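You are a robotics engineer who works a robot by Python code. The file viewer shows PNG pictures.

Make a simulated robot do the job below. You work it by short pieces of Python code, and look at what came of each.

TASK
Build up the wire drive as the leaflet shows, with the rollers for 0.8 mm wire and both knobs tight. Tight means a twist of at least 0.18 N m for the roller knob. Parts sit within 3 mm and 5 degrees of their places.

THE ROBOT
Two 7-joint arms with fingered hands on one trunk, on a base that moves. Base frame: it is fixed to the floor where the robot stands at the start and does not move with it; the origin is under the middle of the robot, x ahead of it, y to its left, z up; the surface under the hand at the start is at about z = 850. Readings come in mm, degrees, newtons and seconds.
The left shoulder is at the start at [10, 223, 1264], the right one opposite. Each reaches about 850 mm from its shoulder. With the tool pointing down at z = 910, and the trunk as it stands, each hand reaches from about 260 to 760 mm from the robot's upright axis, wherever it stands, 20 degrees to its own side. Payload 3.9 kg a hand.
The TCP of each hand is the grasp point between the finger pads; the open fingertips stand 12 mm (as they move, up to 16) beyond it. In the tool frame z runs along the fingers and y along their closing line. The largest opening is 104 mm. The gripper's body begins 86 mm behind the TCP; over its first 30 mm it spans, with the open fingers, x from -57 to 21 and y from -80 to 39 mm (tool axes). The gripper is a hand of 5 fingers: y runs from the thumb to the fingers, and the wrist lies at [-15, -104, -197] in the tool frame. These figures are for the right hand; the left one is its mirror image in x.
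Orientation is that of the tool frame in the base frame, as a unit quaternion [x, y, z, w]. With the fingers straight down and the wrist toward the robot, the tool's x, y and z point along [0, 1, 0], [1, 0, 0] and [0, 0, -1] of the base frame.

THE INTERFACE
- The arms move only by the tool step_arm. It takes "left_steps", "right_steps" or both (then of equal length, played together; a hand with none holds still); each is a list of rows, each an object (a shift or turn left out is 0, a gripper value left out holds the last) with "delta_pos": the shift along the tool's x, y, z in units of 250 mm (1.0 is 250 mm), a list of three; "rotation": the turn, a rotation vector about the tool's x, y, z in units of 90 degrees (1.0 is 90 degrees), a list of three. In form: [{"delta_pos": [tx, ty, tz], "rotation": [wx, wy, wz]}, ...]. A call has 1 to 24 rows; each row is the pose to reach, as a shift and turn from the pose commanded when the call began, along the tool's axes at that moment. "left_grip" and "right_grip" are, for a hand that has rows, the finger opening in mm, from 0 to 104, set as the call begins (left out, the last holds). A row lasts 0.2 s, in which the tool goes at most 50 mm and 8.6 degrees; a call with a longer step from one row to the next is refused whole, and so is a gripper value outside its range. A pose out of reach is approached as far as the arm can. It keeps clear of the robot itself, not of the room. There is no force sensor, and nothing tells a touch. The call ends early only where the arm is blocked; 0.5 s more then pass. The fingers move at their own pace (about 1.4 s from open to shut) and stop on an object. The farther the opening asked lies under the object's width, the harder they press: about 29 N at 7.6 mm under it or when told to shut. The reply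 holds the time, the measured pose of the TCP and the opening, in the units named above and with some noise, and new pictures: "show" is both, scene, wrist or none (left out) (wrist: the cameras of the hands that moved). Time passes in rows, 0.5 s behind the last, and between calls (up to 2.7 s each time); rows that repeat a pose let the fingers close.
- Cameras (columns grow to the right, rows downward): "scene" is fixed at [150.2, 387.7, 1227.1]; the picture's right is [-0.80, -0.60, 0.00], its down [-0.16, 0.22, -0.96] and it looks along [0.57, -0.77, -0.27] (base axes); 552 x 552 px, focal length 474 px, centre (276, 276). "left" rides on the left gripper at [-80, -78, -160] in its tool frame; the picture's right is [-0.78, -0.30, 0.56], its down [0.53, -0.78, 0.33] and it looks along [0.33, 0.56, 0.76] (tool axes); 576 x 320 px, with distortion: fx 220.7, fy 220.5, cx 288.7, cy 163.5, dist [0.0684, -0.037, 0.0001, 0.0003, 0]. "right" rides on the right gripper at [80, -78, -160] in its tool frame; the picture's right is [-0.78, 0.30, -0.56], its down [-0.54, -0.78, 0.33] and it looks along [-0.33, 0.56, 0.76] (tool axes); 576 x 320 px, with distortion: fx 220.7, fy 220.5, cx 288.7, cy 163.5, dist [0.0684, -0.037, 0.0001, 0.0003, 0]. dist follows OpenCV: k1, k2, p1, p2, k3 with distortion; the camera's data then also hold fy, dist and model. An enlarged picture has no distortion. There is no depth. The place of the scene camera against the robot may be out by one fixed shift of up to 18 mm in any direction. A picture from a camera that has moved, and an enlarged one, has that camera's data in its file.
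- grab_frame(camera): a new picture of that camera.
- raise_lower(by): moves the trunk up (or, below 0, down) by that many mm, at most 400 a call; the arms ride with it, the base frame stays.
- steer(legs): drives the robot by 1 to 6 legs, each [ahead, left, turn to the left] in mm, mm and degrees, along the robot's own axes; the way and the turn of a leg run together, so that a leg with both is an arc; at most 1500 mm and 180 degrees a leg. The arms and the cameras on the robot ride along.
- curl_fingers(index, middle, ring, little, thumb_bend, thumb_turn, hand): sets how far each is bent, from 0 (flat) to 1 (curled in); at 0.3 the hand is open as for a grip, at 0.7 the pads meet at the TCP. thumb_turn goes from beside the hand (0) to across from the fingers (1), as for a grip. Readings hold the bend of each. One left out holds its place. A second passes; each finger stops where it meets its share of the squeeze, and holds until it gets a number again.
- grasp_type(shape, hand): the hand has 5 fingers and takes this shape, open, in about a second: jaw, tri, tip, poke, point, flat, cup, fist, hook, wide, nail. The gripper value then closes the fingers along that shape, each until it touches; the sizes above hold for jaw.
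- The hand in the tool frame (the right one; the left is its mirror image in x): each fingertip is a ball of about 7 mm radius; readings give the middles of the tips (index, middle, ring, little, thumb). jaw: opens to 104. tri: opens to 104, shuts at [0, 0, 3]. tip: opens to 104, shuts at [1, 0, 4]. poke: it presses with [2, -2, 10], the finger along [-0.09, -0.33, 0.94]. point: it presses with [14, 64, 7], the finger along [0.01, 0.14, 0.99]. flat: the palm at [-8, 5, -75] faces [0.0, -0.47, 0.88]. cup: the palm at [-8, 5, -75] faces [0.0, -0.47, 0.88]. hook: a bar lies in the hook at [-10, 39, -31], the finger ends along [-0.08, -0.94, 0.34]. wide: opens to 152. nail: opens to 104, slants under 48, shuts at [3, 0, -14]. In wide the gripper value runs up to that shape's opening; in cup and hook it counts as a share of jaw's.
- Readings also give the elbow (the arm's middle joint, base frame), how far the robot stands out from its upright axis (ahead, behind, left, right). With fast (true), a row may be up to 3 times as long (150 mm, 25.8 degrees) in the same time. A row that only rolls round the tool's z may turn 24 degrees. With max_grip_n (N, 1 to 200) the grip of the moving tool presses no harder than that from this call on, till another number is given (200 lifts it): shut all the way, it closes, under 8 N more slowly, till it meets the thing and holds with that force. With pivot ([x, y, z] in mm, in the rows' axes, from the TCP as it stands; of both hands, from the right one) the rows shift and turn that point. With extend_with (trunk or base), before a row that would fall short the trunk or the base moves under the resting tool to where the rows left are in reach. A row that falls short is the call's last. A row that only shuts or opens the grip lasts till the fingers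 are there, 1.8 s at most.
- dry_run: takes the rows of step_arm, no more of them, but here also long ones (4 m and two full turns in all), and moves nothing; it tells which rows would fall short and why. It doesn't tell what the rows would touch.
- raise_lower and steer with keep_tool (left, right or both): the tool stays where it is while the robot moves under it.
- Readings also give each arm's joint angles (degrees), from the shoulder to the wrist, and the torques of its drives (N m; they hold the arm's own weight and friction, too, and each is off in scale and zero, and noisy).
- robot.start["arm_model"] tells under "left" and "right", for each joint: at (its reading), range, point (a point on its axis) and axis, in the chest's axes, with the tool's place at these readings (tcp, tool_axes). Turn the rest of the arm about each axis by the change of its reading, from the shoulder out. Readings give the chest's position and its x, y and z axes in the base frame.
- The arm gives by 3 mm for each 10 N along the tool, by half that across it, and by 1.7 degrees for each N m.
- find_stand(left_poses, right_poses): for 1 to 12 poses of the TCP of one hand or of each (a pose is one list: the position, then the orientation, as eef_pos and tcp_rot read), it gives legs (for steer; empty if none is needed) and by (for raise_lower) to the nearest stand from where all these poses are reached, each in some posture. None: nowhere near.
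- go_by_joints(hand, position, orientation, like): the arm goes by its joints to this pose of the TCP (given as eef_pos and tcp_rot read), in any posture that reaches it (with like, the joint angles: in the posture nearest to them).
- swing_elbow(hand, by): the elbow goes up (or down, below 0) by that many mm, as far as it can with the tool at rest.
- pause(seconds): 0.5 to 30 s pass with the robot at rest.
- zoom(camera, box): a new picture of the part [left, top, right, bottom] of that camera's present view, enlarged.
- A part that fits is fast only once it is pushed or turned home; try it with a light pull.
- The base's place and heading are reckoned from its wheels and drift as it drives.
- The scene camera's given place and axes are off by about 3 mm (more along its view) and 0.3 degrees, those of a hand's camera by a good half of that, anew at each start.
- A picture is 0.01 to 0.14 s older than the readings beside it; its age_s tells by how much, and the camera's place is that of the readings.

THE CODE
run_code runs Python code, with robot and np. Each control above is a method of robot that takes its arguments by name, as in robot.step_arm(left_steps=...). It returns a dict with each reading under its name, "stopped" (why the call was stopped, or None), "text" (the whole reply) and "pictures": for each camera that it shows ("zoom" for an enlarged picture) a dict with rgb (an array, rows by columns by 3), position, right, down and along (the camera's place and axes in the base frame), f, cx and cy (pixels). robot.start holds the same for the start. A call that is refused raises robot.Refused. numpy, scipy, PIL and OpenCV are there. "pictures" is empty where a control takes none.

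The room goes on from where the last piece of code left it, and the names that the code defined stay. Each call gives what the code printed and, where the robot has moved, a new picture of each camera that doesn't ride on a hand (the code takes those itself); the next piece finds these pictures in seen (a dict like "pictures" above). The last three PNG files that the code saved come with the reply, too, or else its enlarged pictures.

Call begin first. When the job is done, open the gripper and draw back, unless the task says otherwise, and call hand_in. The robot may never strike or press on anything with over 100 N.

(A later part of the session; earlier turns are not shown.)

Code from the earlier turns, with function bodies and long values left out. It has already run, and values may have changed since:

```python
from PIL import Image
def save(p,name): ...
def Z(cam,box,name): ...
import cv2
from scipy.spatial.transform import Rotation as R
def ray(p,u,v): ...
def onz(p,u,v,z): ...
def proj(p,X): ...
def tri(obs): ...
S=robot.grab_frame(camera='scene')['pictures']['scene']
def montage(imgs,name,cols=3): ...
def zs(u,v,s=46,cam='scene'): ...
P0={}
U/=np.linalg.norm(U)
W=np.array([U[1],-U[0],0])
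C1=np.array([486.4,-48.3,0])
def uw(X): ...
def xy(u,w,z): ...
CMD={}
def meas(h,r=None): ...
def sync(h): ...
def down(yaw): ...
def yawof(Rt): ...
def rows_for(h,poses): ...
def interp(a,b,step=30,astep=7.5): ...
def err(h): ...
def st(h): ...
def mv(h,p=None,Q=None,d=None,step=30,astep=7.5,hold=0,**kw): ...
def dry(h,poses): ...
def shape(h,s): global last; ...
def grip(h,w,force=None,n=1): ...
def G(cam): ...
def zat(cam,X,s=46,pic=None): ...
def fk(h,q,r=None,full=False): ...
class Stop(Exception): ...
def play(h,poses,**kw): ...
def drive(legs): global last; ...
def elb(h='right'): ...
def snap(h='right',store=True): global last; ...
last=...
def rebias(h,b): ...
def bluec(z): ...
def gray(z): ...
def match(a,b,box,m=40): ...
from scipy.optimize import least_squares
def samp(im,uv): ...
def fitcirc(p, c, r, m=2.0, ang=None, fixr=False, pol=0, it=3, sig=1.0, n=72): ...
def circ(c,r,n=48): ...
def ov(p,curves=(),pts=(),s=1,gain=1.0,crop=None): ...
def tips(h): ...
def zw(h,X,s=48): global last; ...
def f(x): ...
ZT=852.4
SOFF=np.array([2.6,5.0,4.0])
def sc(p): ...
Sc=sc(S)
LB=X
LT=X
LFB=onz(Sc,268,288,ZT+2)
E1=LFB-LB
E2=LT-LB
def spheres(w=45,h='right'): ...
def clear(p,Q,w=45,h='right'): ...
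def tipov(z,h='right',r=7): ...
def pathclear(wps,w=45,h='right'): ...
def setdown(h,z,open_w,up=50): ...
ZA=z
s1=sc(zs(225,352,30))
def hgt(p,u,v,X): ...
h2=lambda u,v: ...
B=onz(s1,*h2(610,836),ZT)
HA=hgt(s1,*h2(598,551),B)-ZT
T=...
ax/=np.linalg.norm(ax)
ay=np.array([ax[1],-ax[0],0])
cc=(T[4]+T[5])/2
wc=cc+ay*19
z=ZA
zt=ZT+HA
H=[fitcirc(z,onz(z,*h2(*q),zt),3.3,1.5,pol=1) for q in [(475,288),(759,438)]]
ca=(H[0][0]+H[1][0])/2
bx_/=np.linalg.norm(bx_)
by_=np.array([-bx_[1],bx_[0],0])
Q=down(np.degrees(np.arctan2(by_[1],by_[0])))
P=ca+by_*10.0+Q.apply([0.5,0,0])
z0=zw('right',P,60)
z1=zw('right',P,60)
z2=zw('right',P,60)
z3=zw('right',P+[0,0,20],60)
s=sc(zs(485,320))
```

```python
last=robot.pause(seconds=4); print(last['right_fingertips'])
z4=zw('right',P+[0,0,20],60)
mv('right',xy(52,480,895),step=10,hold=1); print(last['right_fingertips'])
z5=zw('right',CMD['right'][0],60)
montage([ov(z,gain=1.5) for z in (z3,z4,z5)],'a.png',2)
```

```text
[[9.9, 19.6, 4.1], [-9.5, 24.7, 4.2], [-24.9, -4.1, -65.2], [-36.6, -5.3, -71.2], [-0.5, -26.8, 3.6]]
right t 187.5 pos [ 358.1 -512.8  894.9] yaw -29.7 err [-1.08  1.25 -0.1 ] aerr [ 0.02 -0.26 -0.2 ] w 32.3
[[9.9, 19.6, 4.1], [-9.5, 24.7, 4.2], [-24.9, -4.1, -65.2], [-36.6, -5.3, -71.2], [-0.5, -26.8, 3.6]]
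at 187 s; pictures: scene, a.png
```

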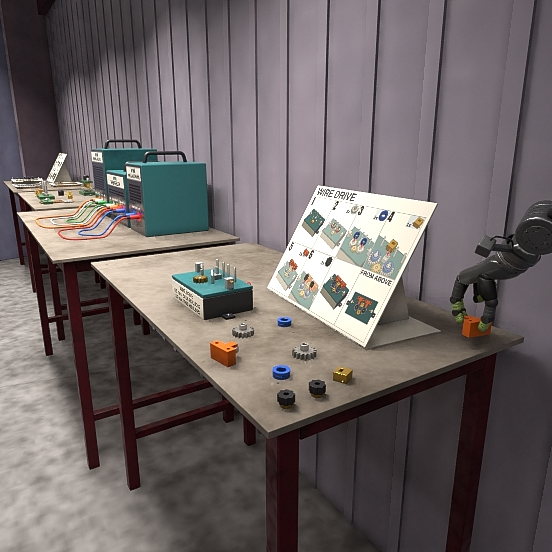

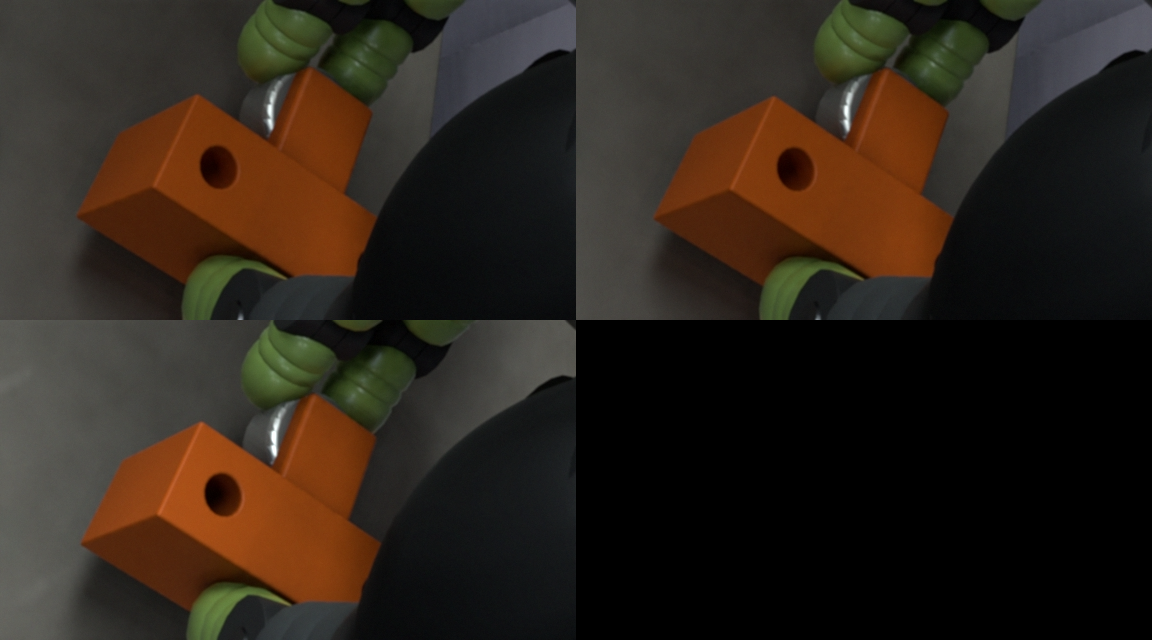

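```python
wps=[(xy(45,420,900),down(-30)),(xy(45,300,905),down(-30)),(xy(60,200,915),down(-10))]
pc=pathclear(wps,w=36); print(pc)
assert min(c[0] for c in pc)>12
for p,Q in wps: mv('right',p,Q,step=15,astep=5)
print(last['right_fingertips'])
SB=sc(zs(213,280,46)); Image.fromarray(ov(SB,s=2)).save('a.png')
```

```text
[(56, 84), (25, 145), (36, 267)]
right t 188.8 pos [ 373.7 -456.1  899.7] yaw -29.7 err [-0.92 -0.46 -0.3 ] aerr [ 0.02 -0.26  0.26] w 31.8
right t 191.1 pos [ 419.2 -342.9  904.8] yaw -29.7 err [ 0.68  1.06 -0.2 ] aerr [ 0.02 -0.26  0.26] w 32.1
right t 193.5 pos [ 468.5 -257.   914.4] yaw -10.1 err [-0.57 -0.61 -0.6 ] aerr [-0.01 -0.16 -0.14] w 31.5
[[9.9, 19.6, 4.1], [-9.1, 23.9, 2.9], [-24.9, -4.1, -65.2], [-36.6, -5.3, -71.2], [-0.5, -26.8, 3.6]]
at 194 s; pictures: scene, a.png
```

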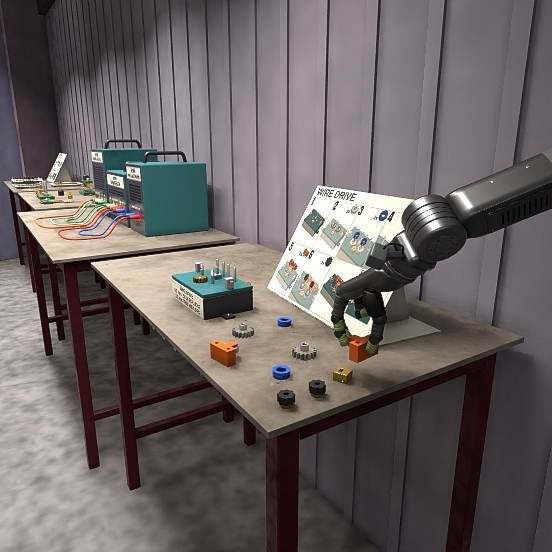

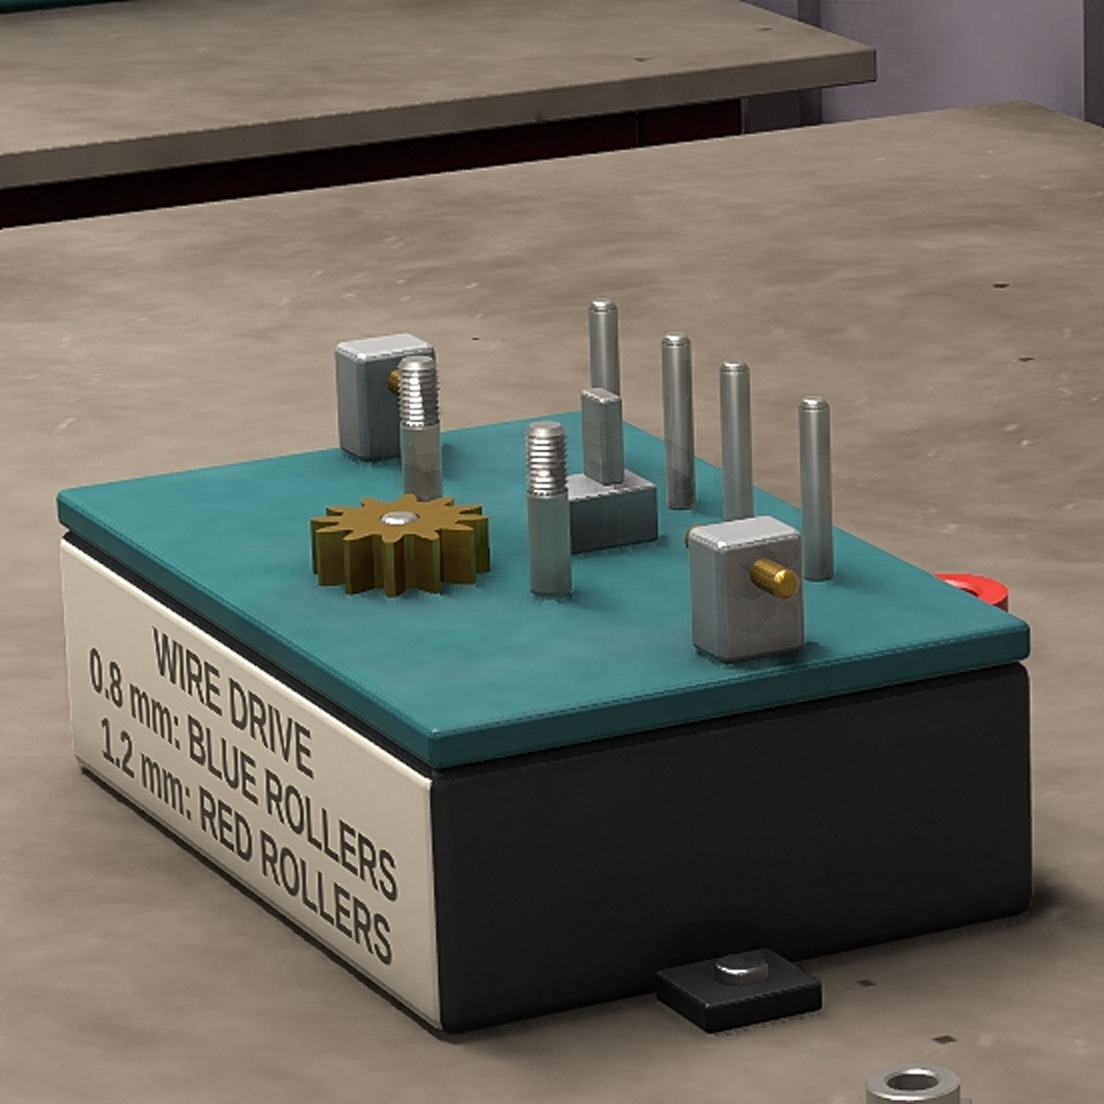

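```python
B=onz(SB,*h2(441,1034),ZT); ZP=hgt(SB,*h2(433,734),B); print('plate',ZP,ZP-ZT,uw(B))
for n,q in dict(c1=(433,734),c2=(57,492),c3=(1029,624)).items(): print(n,uw(onz(SB,*h2(*q),ZP)))
for n,b,t,wd in [('shaftR',(551,589),(545,426),42),('pin4',(819,575),(814,401),28),('pin2',(681,505),(676,338),27)]:
    X=onz(SB,*h2(*b),ZP); print(n,uw(X),hgt(SB,*h2(*t),X)-ZP,wd/2*((X-SB['position'])@SB['along'])/SB['f'])
X=onz(SB,*h2(551,589),ZP); print('thread start',hgt(SB,*h2(548,490),X)-ZP)
X=onz(SB,*h2(658,540),ZP); print('ped',uw(X),hgt(SB,*h2(656,485),X)-ZP)
X=onz(SB,*h2(603,478),ZP+11); print('post',uw(X),hgt(SB,*h2(601,394),X)-ZP)
X=onz(SB,*h2(718,662),ZP); print('blk',uw(X),hgt(SB,*h2(715,546),X)-ZP)
X=onz(SB,*h2(392,596),ZP); print('pinion',uw(X),hgt(SB,*h2(390,541),X)-ZP)
print(uw(onz(SB,*h2(418,360),ZP+34)))
g=sc(P0['c']); X=onz(g,219,249,ZT); print('gear thick',hgt(g,219,216,X)-ZT); Xg=onz(g,213,186,ZT+10); print(uw(Xg),hgt(g,212,150,Xg)-ZT, 146*((Xg-g['position'])@g['along'])/g['f'],52*((Xg-g['position'])@g['along'])/g['f'])
X=onz(g,465,391,ZT); hg=hgt(g,465,338,X)-ZT; print('guide',hg,[uw(onz(g,*q,ZT+hg)) for q in [(465,338),(385,316),(424,285),(502,304),(416,314),(436,319),(453,301),(434,296)]])
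```

```text
plate 910.0730749607643 57.673074960764325 [436.65  92.54 852.4 ]
c1 [436.27  93.43 910.07]
c2 [625.57  92.02 910.07]
c3 [437.97 217.34 910.07]
shaftR [507.7  149.5  910.07] 32.991316954725676 8.204914176977034
pin4 [488.45 198.29 910.07] 35.46927868217972 5.515132324525109
pin2 [548.2  197.31 910.07] 35.39238671609337 5.547259082011416
thread start 20.097273850704937
ped [527.5  182.12 910.07] 11.496554845576043
post [539.51 176.04 921.07] 28.525856471714633
blk [447.8  156.11 910.07] 22.651280219888008
pinion [519.79 121.29 910.07] 11.146381917608664
[564.47 147.69 944.07]
gear thick 10.755019706071835
[175.83 178.12 862.4 ] 21.904762725999376 44.56285757021474 15.871702696240867
guide 15.752284657157702 [array([ 51.61, 172.62, 868.15]), array([ 72.86, 162.33, 868.15]), array([ 81.57, 183.11, 868.15]), array([ 61.35, 194.  , 868.15]), array([ 69.29, 170.23, 868.15]), array([ 64.15, 172.99, 868.15]), array([ 69.86, 183.74, 868.15]), array([ 74.94, 181.22, 868.15])]
at 194 s; pictures: none, as the robot has not moved
```

```python
print(dry('right',[(xy(150,170,920),down(-8)),(xy(245,160,920),down(-6)),(xy(245,160,873),down(-6))]))
mv('right',xy(245,160,920),down(-6),step=15,astep=5); elb()
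mv('right',xy(245,160,895),step=10,hold=1)
z=zw('right',CMD['right'][0],120); s=sc(zat('scene',CMD['right'][0]-SOFF))
save(z,'a.png'); save(s,'b.png')
```

```text
every row is in reach
right fingertips at the last pose, as now bent (base frame): [[676.0, -280.0, 869.0], [678.0, -299.0, 870.0], [649.0, -312.0, 939.0], [647.0, -324.0, 944.0], [630.0, -285.0, 870.0]]
right t 196.7 pos [ 657.7 -286.1  920.3] yaw -6.5 err [1.83 0.74 0.3 ] aerr [-0.01 -0.16 -0.49] w 31.5
elbow uw [-107.02  328.   1217.1 ] [75.7, 56.6, -95.3, 65.5, 73.7, -36.1, 25.8]
right t 198.6 pos [ 656.8 -286.6  895.5] yaw -5.8 err [0.93 0.24 0.5 ] aerr [0.   0.   0.16] w 31.6
at 199 s; pictures: scene, a.png, b.png
```

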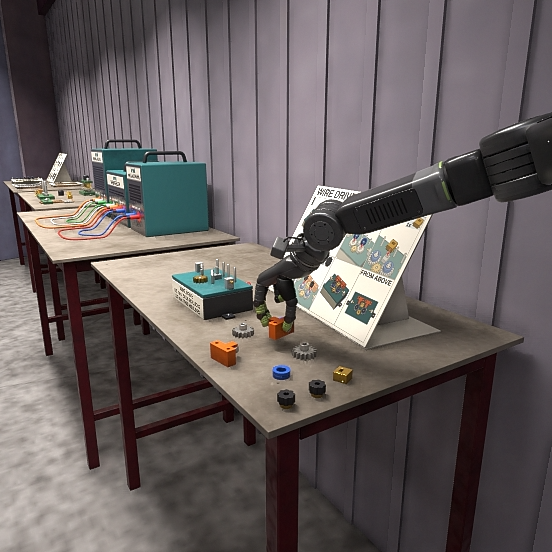

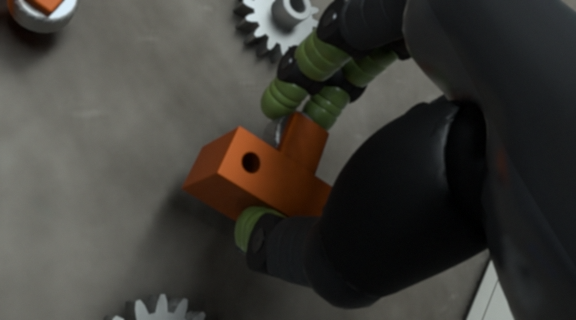

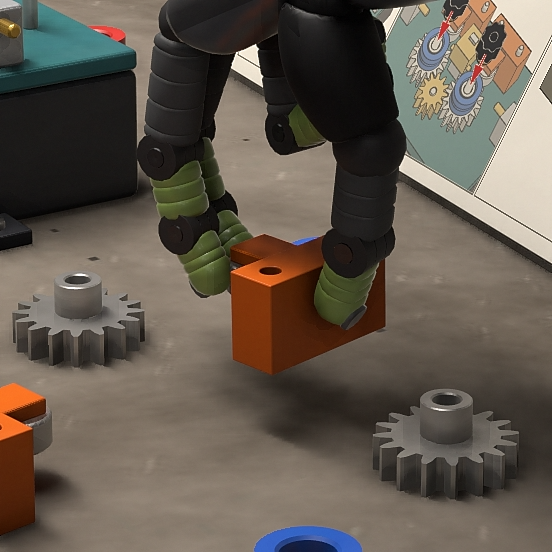

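```python
setdown('right',873.6,52,up=60)
mv('right',xy(120,100,1000),down(-21),step=25)
s=sc(zs(280,345,60)); save(s,'a.png')
print(last['text'])
```

```text
right t 200.6 pos [ 655.9 -287.   875.1] yaw -5.8 err [ 0.03 -0.16  1.8 ] aerr [0.   0.   0.16] w 31.8
grip 52 -> 52.3 [0.5, 0.5, 0.96, 0.97, 0.51, 1.0] [[9.0, 32.9, 3.1], [-8.7, 33.2, 3.3], [-25.3, -6.8, -56.7], [-36.9, -7.9, -63.1], [0.1, -33.5, 2.4]]
right t 203.8 pos [ 656.6 -287.6  933.1] yaw -5.8 err [ 0.73 -0.76 -0.2 ] aerr [-0.08  0.09  0.16] w 52.3
right t 206.4 pos [ 560.5 -184.9 1000.1] yaw -20.8 err [-0.99  0.37  0.1 ] aerr [-0.09 -0.48  0.22] w 52.3
t: 206.4
left_eef_pos: [423.1, 470.8, 860.7]
left_tcp_rot: [0.707, 0.708, 0.001, 0.0]
left_width: 9.1
left_shape: nail
left_bend: [0.74, 0.93, 0.95, 0.96, 0.5, 1.0]
left_fingertips: [[-2.9, 11.9, -13.0], [8.8, -4.3, -47.3], [25.2, -7.6, -55.0], [36.4, -8.6, -63.0], [-2.0, -12.9, -14.4]]
left_joint angles: [-11.3, 43.8, -8.2, 123.9, 22.3, -66.3, 31.0]
left_joint torques: [4.99, 6.1, 8.63, 5.15, -0.39, 0.75, -0.03]
left_elbow: [45.8, 617.7, 1027.9]
right_eef_pos: [560.5, -184.9, 1000.1]
right_tcp_rot: [0.823, 0.568, 0.003, 0.003]
right_width: 52.3
right_shape: tri
right_bend: [0.5, 0.5, 0.95, 0.96, 0.51, 1.0]
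right_fingertips: [[9.0, 32.9, 3.1], [-8.7, 33.2, 3.3], [-25.4, -6.9, -55.4], [-35.9, -8.9, -60.9], [0.1, -33.5, 2.4]]
right_joint angles: [84.7, 66.8, -95.8, 108.1, 48.4, -66.0, 73.6]
right_joint torques: [11.91, 1.41, 5.51, -0.26, -0.66, 0.15, 0.16]
right_elbow: [220.2, -346.2, 1249.1]
right joints allow a turn about the tool's z of: [130.0, -200.0]
trunk travel left (down, up): [-381.0, 10.0]
robot x, y, heading: [65.5, 169.2, -0.0]
stands out: [558.0, 312.0, 527.0, 586.0]
chest position: [35.6, 168.8, 1264.0]
chest axes: [[1.0, 0.0002, -0.0013], [-0.0002, 1.0, 0.0003], [0.0013, -0.0003, 1.0]]
at 206 s; pictures: scene, a.png
```

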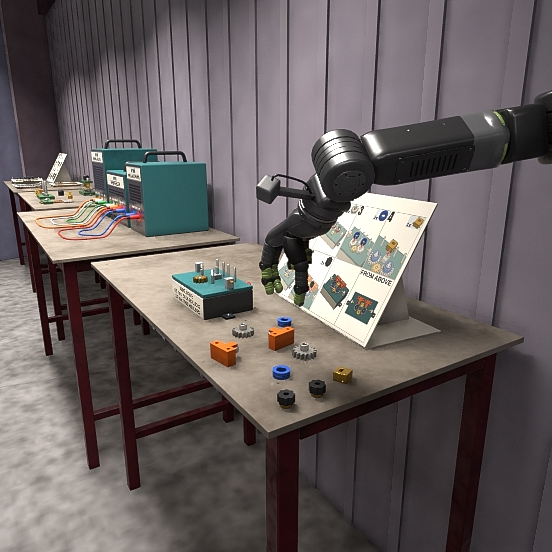

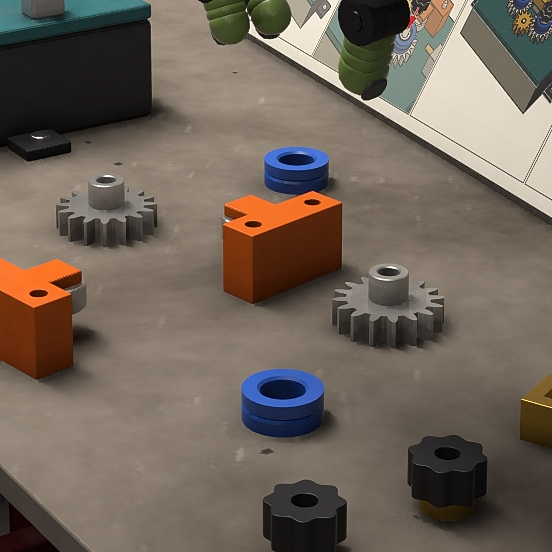

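```python
mv('right',[450,-60,1060],down(0),step=25)
mv('left',[430,430,1020],down(25),step=25); print(last['left_elbow'],last['left_joint angles'])
p=G('left')
cur=[np.array([xy(u,w,0) for u in np.linspace(-100,1800,30)]) for w in (-400,-800,-1200)]
Image.fromarray(ov(p,cur,s=2,gain=1.2)).save('a.png'); print(last['stands out'])
```

```text
right t 208.6 pos [ 448.8  -59.9 1060.1] yaw 0.0 err [-1.2  0.1  0.1] aerr [-0.32 -0.16 -0.  ] w 52.3
left t 210.7 pos [ 430.7  431.4 1022.8] yaw 25.1 err [0.7 1.4 2.8] aerr [-0.04  0.16  0.07] w 9.1
[190.2, 616.3, 1059.5] [24.6, 44.3, -25.3, 138.9, 23.9, -114.5, 65.6]
[451.0, 308.0, 521.0, 582.0]
at 211 s; pictures: scene, a.png
```

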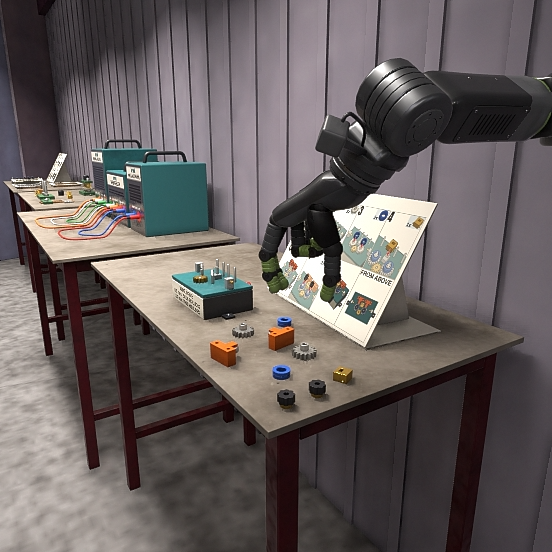

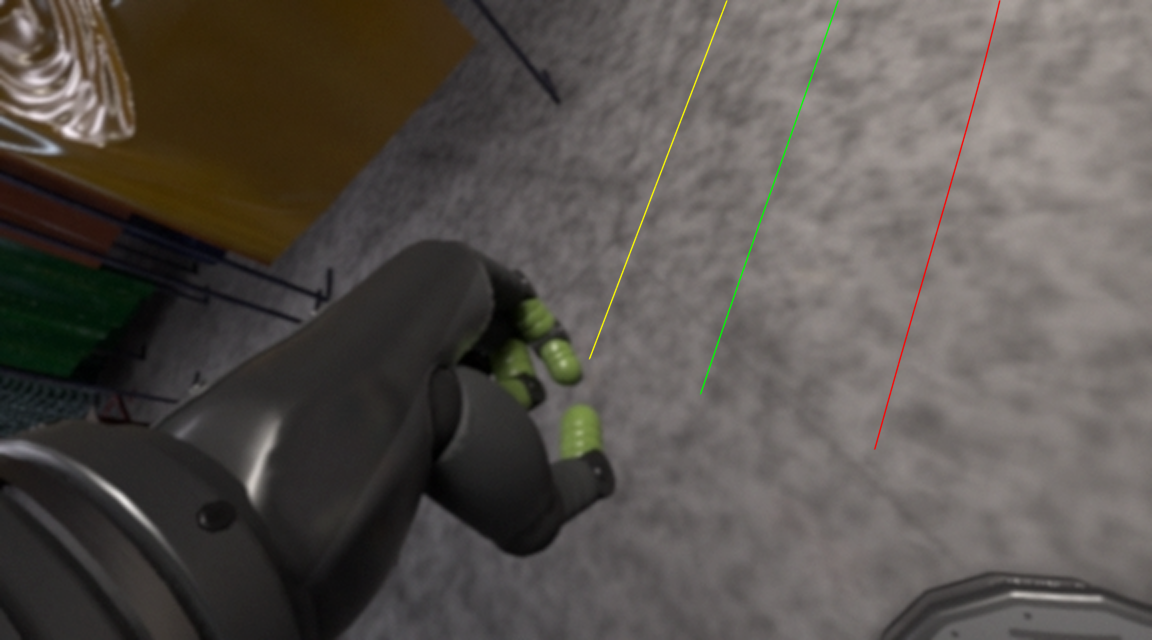

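```python
def goto_base(X,hd):
    x,y,h=last['robot x, y, heading']; d=R.from_euler('z',-h,degrees=True).apply([X[0]-x,X[1]-y,0])
    legs=[]
    if np.linalg.norm(d)>3: legs.append([float(d[0]),float(d[1]),0])
    if abs(hd-h)>0.5: legs.append([0,0,float(hd-h)])
    drive(legs)
    if last['stopped']: raise Stop(last['stopped'])
goto_base(xy(-400,-550,0),0)
goto_base(xy(640,-600,0),-111.4)
p=G('right'); q=G('left')
cur=[np.array([xy(u,0,ZT) for u in np.linspace(0,1100,30)])]+[np.array([xy(u,w,0) for u in np.linspace(0,1100,30)]) for w in (0,)]
montage([ov(p,cur),ov(q,cur)],'a.png',1)
```

```text
None [308.7, 612.9, 0.3] [451.0, 308.0, 522.0, 581.0]
None [1302.1, 256.9, -108.6] [451.0, 308.0, 521.0, 582.0]
code20:35: RuntimeWarning: invalid value encountered in cast
  cv2.polylines(im,[np.round(uv*16).astype(np.int32)],False,cols[k%6],1,cv2.LINE_AA,4)
at 224 s; pictures: scene, a.png
```

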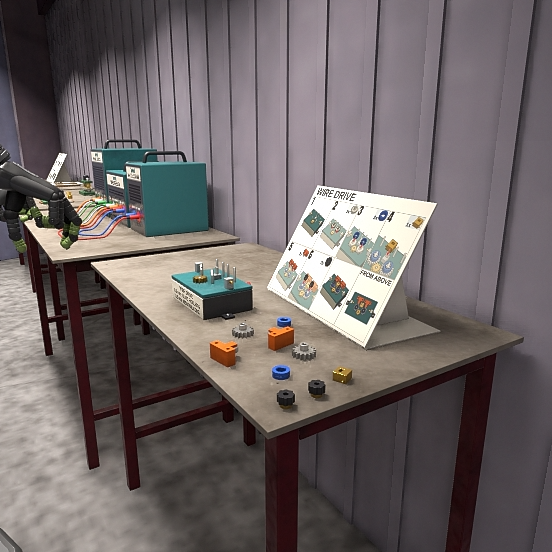

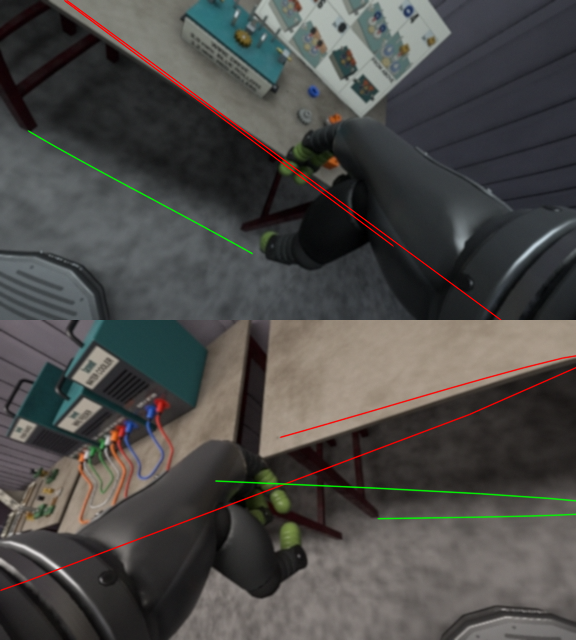

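```python
drive([[210,0,0]])
print(last['text'])
p=G('right'); Image.fromarray(ov(p,s=2)).save('a.png'); PV=p
```

```text
None [1239.0, 61.1, -108.7] [452.0, 308.0, 521.0, 582.0]
t: 226.4
left_eef_pos: [1367.0, -368.7, 1020.1]
left_tcp_rot: [0.998, 0.055, 0.0, -0.002]
left_width: 9.1
left_shape: nail
left_bend: [0.74, 0.93, 0.95, 0.96, 0.5, 1.0]
left_fingertips: [[-2.9, 11.9, -13.0], [8.8, -4.3, -47.3], [25.2, -7.6, -55.0], [36.4, -8.6, -63.0], [-2.0, -12.9, -14.4]]
left_joint angles: [24.5, 44.4, -25.2, 138.9, 24.0, -114.5, 65.5]
left_joint torques: [8.29, 4.63, 8.3, 3.11, -0.68, 0.41, -0.03]
left_elbow: [1621.3, -199.3, 1060.5]
right_eef_pos: [896.8, -229.8, 1058.9]
right_tcp_rot: [0.987, -0.163, -0.001, -0.001]
right_width: 52.3
right_shape: tri
right_bend: [0.5, 0.5, 0.95, 0.96, 0.51, 1.0]
right_fingertips: [[9.0, 32.9, 3.1], [-8.7, 33.2, 3.3], [-25.4, -6.9, -55.4], [-35.9, -8.9, -60.9], [0.1, -33.5, 2.4]]
right_joint angles: [89.5, 68.0, -92.0, 136.8, 52.7, -76.4, 73.6]
right_joint torques: [10.0, 0.66, 4.62, -0.13, -0.61, 0.08, 0.2]
right_elbow: [696.0, 83.3, 1266.6]
trunk travel left (down, up): [-382.0, 9.0]
robot x, y, heading: [1239.0, 61.1, -108.7]
stands out: [452.0, 308.0, 521.0, 582.0]
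chest position: [1246.2, 88.7, 1269.2]
chest axes: [[-0.3201, -0.9474, -0.0021], [0.9474, -0.3201, 0.0003], [-0.0009, -0.0019, 1.0]]
at 226 s; pictures: scene, a.png
```

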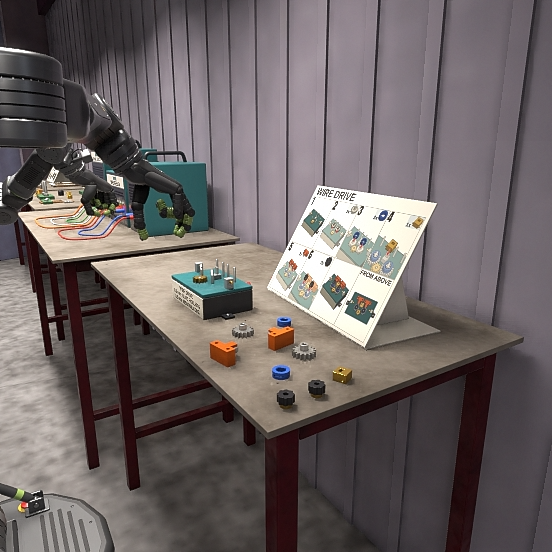

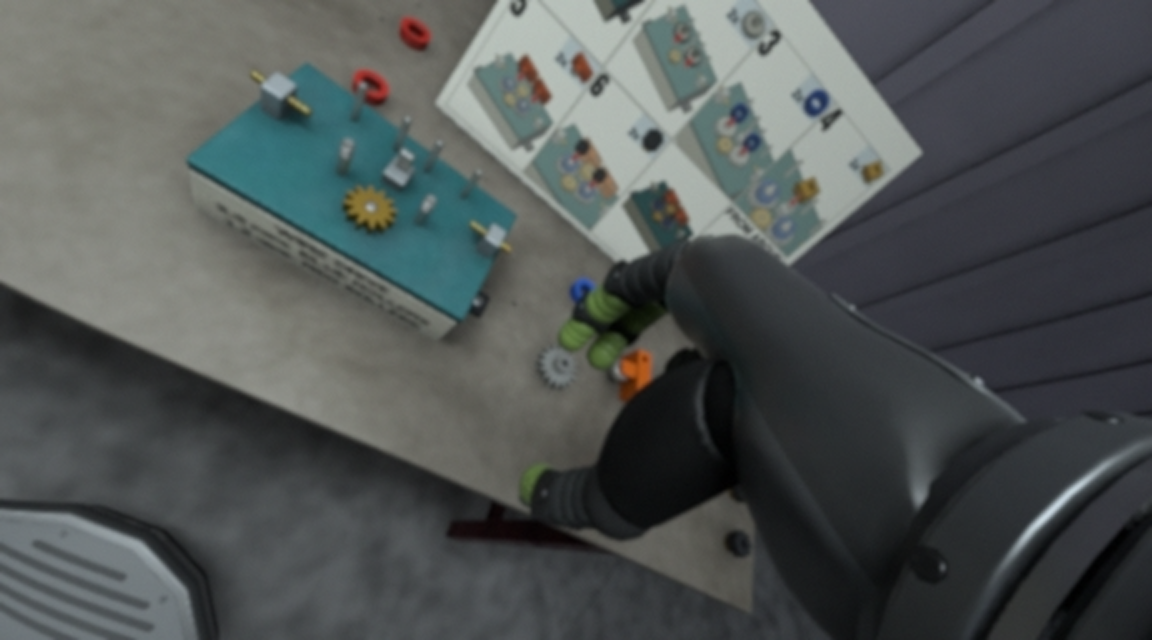

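```python
old=[xy(436.27,93.43,ZP),xy(625.57,92.02,ZP),xy(437.97,217.34,ZP),onz(Sc,268,434,ZT),LFB]
new=[onz(PV,*h2(462,320),ZP),onz(PV,*h2(189,160),ZP),onz(PV,*h2(516,214),ZP),onz(PV,*h2(752,610),ZT),onz(PV,*h2(437,103),ZT+2)]
def rigid2(A,B):
    A=np.array(A)[:,:2];B=np.array(B)[:,:2]; a=A-A.mean(0); b=B-B.mean(0)
    th=np.arctan2((a[:,0]*b[:,1]-a[:,1]*b[:,0]).sum(),(a*b).sum()); Rz=R.from_euler('z',th)
    t=np.r_[B.mean(0),0]-Rz.apply(np.r_[A.mean(0),0]); return Rz,t
DR,Dt=rigid2(old,new); print(DR.as_euler('xyz',degrees=True),Dt,DR.apply(old)+Dt-np.array(new))
U0,W0,C10=U.copy(),W.copy(),C1.copy(); LB0,LT0,LFB0=LB.copy(),LT.copy(),LFB.copy()
def setframe():
    global U,W,C1,LB,LT,LFB,E1,E2,YU
    U=DR.apply(U0);W=DR.apply(W0);C1=DR.apply(C10)+Dt
    LB,LT,LFB=[DR.apply(x)+Dt for x in (LB0,LT0,LFB0)]; E1=LFB-LB;E2=LT-LB
    YU=np.degrees(np.arctan2(U[1],U[0]))
setframe()
def sc(p):
    q=dict(p); q['position']=DR.apply(np.array(p['position'])+SOFF)+Dt
    for k in ('right','down','along'): q[k]=DR.apply(p[k])
    return q
def zsc(X,s=46):
    u,v=proj(sc(S),X); return sc(zs(float(np.clip(u,s,552-s)),float(np.clip(v,s,552-s)),s))
def th(t): return down(YU-t)
print(YU,uw([*last['robot x, y, heading'][:2],0]))
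```

```text
[0.   0.   4.72] [  22.75 -103.1     0.  ] [[-0.31 -1.35 -0.  ]
 [ 2.48 -0.23 -0.  ]
 [-0.23 -2.01 -0.  ]
 [-6.27  6.46 -0.  ]
 [ 4.34 -2.87 -0.  ]]
-16.74563359638052 [ 647.01 -374.66    0.  ]
at 226 s; pictures: none, as the robot has not moved
```

```python
BC=xy(531,165,ZP+15); BV=[]
for t,off in [(90,(-62,20)),(30,(-62,20)),(150,(-62,20))]:
    Q=th(t); P=BC+Q.apply([off[0],off[1],0]); P[2]=1000
    print(dry('right',interp(CMD['right'],(P,Q),100,25))[:80])
    mv('right',P,Q,hold=2); elb()
    z=zw('right',BC,80); BV.append(z); Image.fromarray(ov(z,s=2,gain=1.1)).save('v%d.png'%len(BV))
```

```text
every row is in reach
right fingertips at the last pose, as now bent (base frame
right t 229.2 pos [ 908.4 -422.6 1002.2] yaw -106.9 err [1.11 0.93 2.2 ] aerr [ 0.11 -0.02 -0.16] w 52.3
elbow uw [ 224.28 -113.69 1237.5 ] [83.5, 39.0, -93.1, 94.6, 51.2, -63.6, 64.0]
every row is in reach
right fingertips at the last pose, as now bent (base frame
right t 231.5 pos [ 940.5 -477.   999.8] yaw -46.6 err [-0.47  2.3  -0.2 ] aerr [ 0.   -0.    0.18] w 52.3
elbow uw [ 277.9   -77.09 1215.6 ] [80.0, 27.6, -83.2, 61.2, 101.7, -55.9, -35.5]
every row is in reach
right fingertips at the last pose, as now bent (base frame
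right t 235.1 pos [ 939.6 -365.4 1002.4] yaw -166.8 err [0.86 1.08 2.4 ] aerr [-0.25  0.05 -0.02] w 52.3
elbow uw [ 290.61  -73.71 1236.1 ] [83.9, 25.1, -94.2, 95.5, 54.3, -106.7, 126.3]
at 235 s; pictures: scene, v1.png, v2.png, v3.png
```

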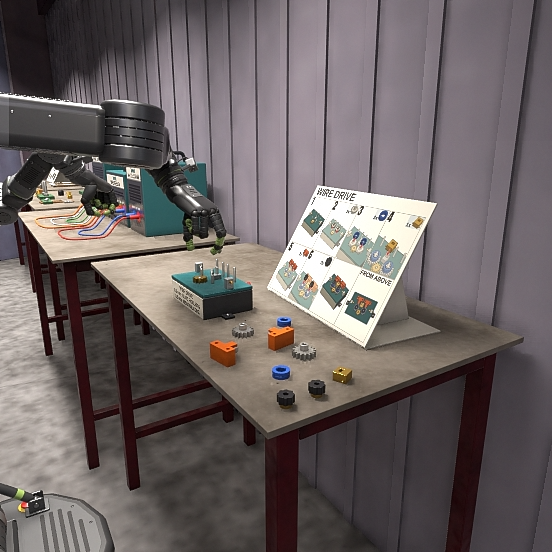

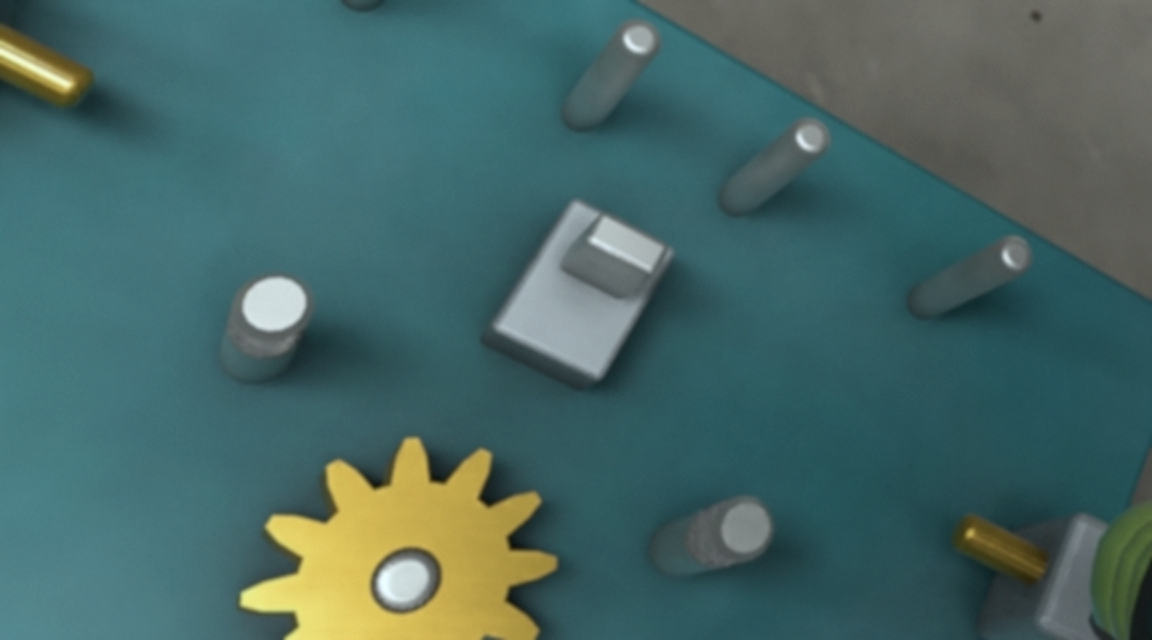

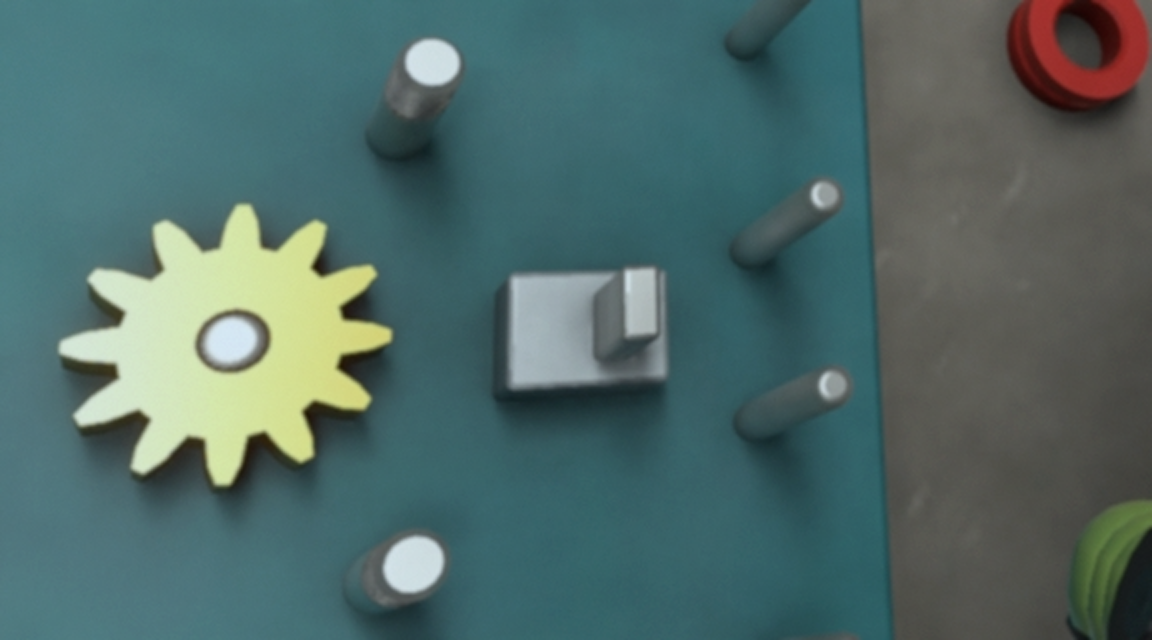

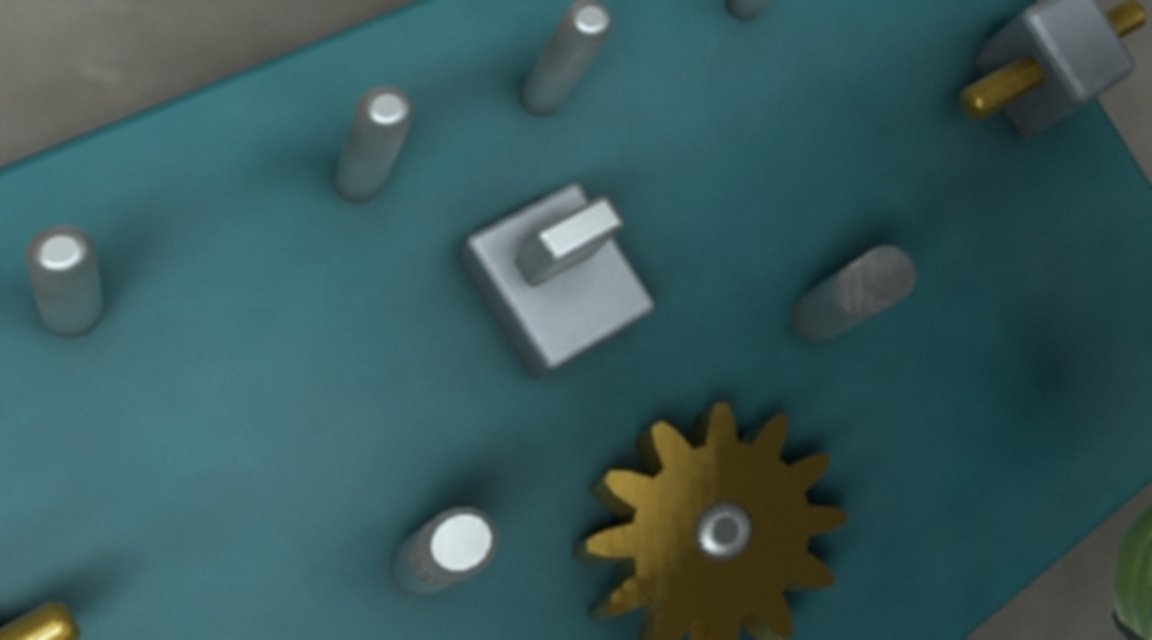

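```python
OBS={'sL':{0:(274,304),1:(433,62),2:(462,542)},'sR':{0:(745,527),1:(414,564),2:(886,273)},
'p2':{0:(639,39),1:(824,194),2:(388,108)},'p3':{0:(810,137),1:(833,384),2:(591,18)},
'pin':{0:(406,579),1:(233,340),2:(724,531)},
'poBL':{0:(606,216),1:(656,268),2:(540,233)},'poBR':{0:(668,246),1:(657,337),2:(607,199)},'poFR':{0:(651,272),1:(626,338),2:(621,222)},'poFL':{0:(588,241),1:(625,269),2:(554,257)},
'peBL':{0:(577,201),1:(665,271),2:(469,240)},'peBR':{0:(675,251),1:(667,379),2:(577,185)},'peFR':{0:(597,379),1:(510,388),2:(654,305)},'peFL':{0:(493,329),1:(511,274),2:(552,367)}}
names=list(OBS); X0=np.array([tri([(BV[i],*h2(*q)) for i,q in OBS[n].items()])[0] for n in names])
def shiftcam(p,t,rv=None):
    q=dict(p); q['position']=np.array(p['position'])+t
    if rv is not None:
        Rr_=R.from_rotvec(rv)
        for k in ('right','down','along'): q[k]=Rr_.apply(p[k])
    return q
def f(x):
    P=x[:3*len(names)].reshape(-1,3); T=x[3*len(names):].reshape(-1,6); out=[]
    cams=[shiftcam(BV[i],T[i,:3],T[i,3:]*0.002) for i in range(3)]
    for n,X in zip(names,P):
        for i,q in OBS[n].items(): out+=list((proj(cams[i],X)-h2(*q))/0.5)
    return np.r_[out,(T/[1,1,1,1,1,1]).ravel()]
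so=least_squares(f,np.r_[X0.ravel(),np.zeros(18)]); PB=dict(zip(names,so.x[:3*len(names)].reshape(-1,3))); TB=so.x[3*len(names):].reshape(-1,6); print(TB,np.abs(so.fun).max())
BO=(PB['sL']+PB['sR'])/2; BX=PB['sR']-PB['sL']; BX[2]=0; BX/=np.linalg.norm(BX); BY=np.cross([0,0,1],BX)
for n in names: d=PB[n]-BO; print(n,np.round([d@BX,d@BY,PB[n][2]],2),uw(PB[n]))
cams=[shiftcam(BV[i],TB[i,:3],TB[i,3:]*0.002) for i in range(3)]
for n,i,q in [('p1',2,(61,251)),('p4',0,(1015,255))]:
    X=onz(cams[i],*h2(*q),PB['p2'][2]); d=X-BO; print(n,d@BX,d@BY); PB[n]=X
print('plate',hgt(cams[0],*h2(257,350),PB['sL']),hgt(cams[0],*h2(581,110),PB['p2']),hgt(cams[1],*h2(752,422),PB['p3']),hgt(cams[1],*h2(495,399),PB['peFR']))
print(BO,np.degrees(np.arctan2(BY[1],BY[0])))
for q in [(244,204),(321,222),(376,269),(392,335),(369,405),(309,461),(222,486),(136,472),(75,421),(59,348),(92,272),(157,222)]:
    d=onz(cams[1],*h2(*q),921.5)-PB['pin']; print(round(np.hypot(d[0],d[1]),2),round(np.degrees(np.arctan2(d@BY,d@BX))%30,1),end=' | ')
```

```text
[[-1.01  0.63 -0.25 -0.09  0.17 -0.41]
 [-0.31 -1.55  0.45 -0.1  -0.04  0.12]
 [ 1.33  0.92 -0.2   0.16 -0.2  -0.1 ]] 1.8627464544593693
sL [-29.75   0.   948.78] [559.59 145.92 948.78]
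sR [ 29.75  -0.   947.07] [500.09 146.22 947.07]
p2 [-12.72  48.3  950.33] [542.8  194.31 950.33]
p3 [ 13.    48.29 950.27] [517.07 194.42 950.27]
pin [ -0.16 -18.02 926.07] [529.91 128.05 926.07]
poBL [ -4.19  27.51 944.09] [534.16 173.56 944.09]
poBR [  4.68  27.52 944.23] [525.29 173.61 944.23]
poFR [  4.62  23.85 943.75] [525.33 169.94 943.75]
poFL [ -4.27  23.89 943.4 ] [534.23 169.94 943.4 ]
peBL [ -7.41  33.18 926.03] [537.41 179.21 926.03]
peBR [  7.69  33.21 926.13] [522.31 179.31 926.13]
peFR [  7.62  13.19 925.93] [522.28 159.3  925.93]
peFL [ -7.43  12.95 926.61] [537.33 158.98 926.61]
p1 -46.397096901532905 48.58345271573192
p4 46.63328347359034 48.01999994544475
plate 918.1196442769623 916.3848109103365 914.6365451580803 915.5180159378248
[ 976.76 -403.78  947.93] -106.46406428724855
18.19 29.1 | 18.14 0.4 | 18.15 1.1 | 17.71 1.9 | 17.49 1.6 | 17.33 1.4 | 16.97 0.0 | 16.94 29.0 | 17.12 28.2 | 17.33 28.0 | 17.73 26.9 | 18.13 28.9 |
at 235 s; pictures: none, as the robot has not moved
```

```python
Q=th(90); Xg=xy(321,133,ZT+22); Xr=xy(322,232,ZT+12)
P=Xg+Q.apply([-30,10,0]); P[2]=960
mv('right',P,Q,hold=2); elb()
zr=zw('right',Xr); zg=zw('right',Xg)
montage([ov(zr,pts=[Xr]),ov(zg,pts=[Xg])],'a.png',2)
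```

```text
right t 238.2 pos [ 748.8 -329.8  960.1] yaw -106.6 err [-0.14  2.23  0.1 ] aerr [-0.08  0.24  0.19] w 52.3
elbow uw [ 134.01 -215.18 1249.6 ] [84.0, 62.7, -102.3, 97.0, 56.4, -44.3, 48.7]
at 238 s; pictures: scene, a.png
```

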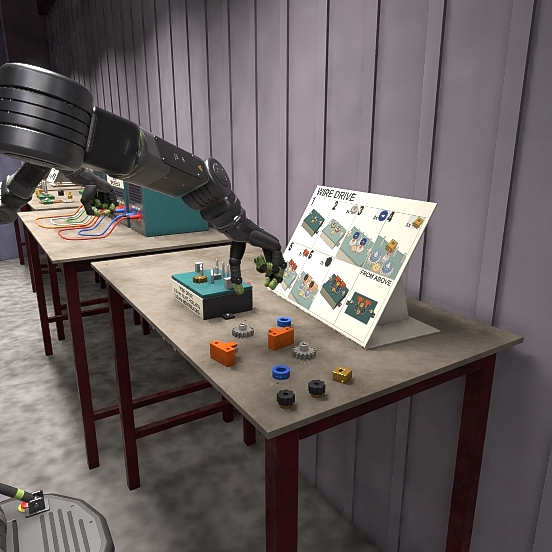

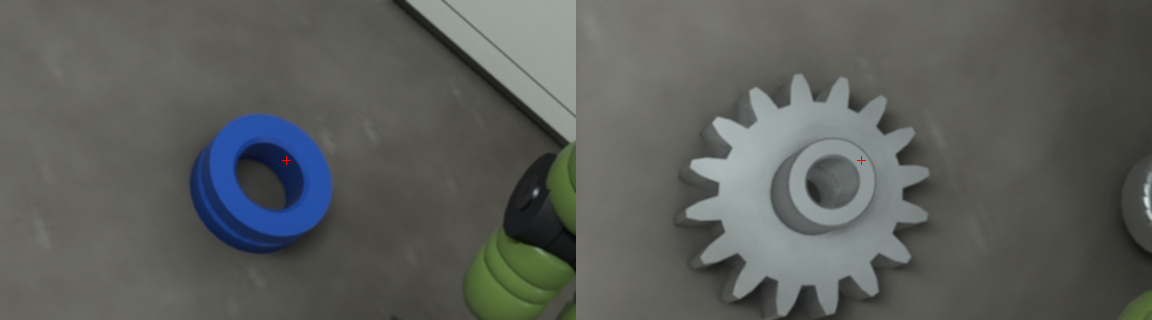

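```python
c,r,e=fitcirc(zr,onz(zr,270,175,ZT+12),15,2); Xr=zr['position']+(c-zr['position'])*15/r; print(c,r,e,Xr,uw(Xr))
ci,ri,e=fitcirc(zr,Xr,9,1.2); print('roller inner (top, chamfer)',ri)
zt=Xr[2]-12; print('table',zt)
c,r,e=fitcirc(zg,onz(zg,832-576,182,zt+22),8,1.0); print(c,r,e); c2,r2,e=fitcirc(zg,c,5,1.0); print(c2,r2,e)
def rect(p,c,half,res=0.1,ax=None):
    ax=np.array([1.,0,0]) if ax is None else ax; ay=np.cross([0,0,1],ax)
    t=np.arange(-half,half+1e-6,res); A,Bb=np.meshgrid(t,-t)
    X=np.asarray(c)+A[...,None]*ax+Bb[...,None]*ay
    uv=proj(p,X.reshape(-1,3)).reshape(*A.shape,2)
    return samp(np.asarray(p['rgb']).astype(float),uv).astype(np.uint8)
im=rect(zg,[c[0],c[1],zt+10],25,0.05)
im=np.ascontiguousarray(im)
for rr in (17,22.4): cv2.circle(im,(500,500),int(rr*20),(255,0,0),1)
Image.fromarray(im).save('a.png'); Xg=c
```

```text
[ 755.82 -421.34  864.4 ] 15.005284234439378 0.034561985828558565 [ 755.85 -421.29  864.49] [323.34 226.48 864.49]
roller inner (top, chamfer) 8.309132551357191
table 852.4899059978668
[ 784.99 -326.32  874.49] 7.578392231313591 0.017770046612828716
[ 784.91 -326.4   874.49] 4.832944452734043 0.016054455734421824
at 238 s; pictures: a.png
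```

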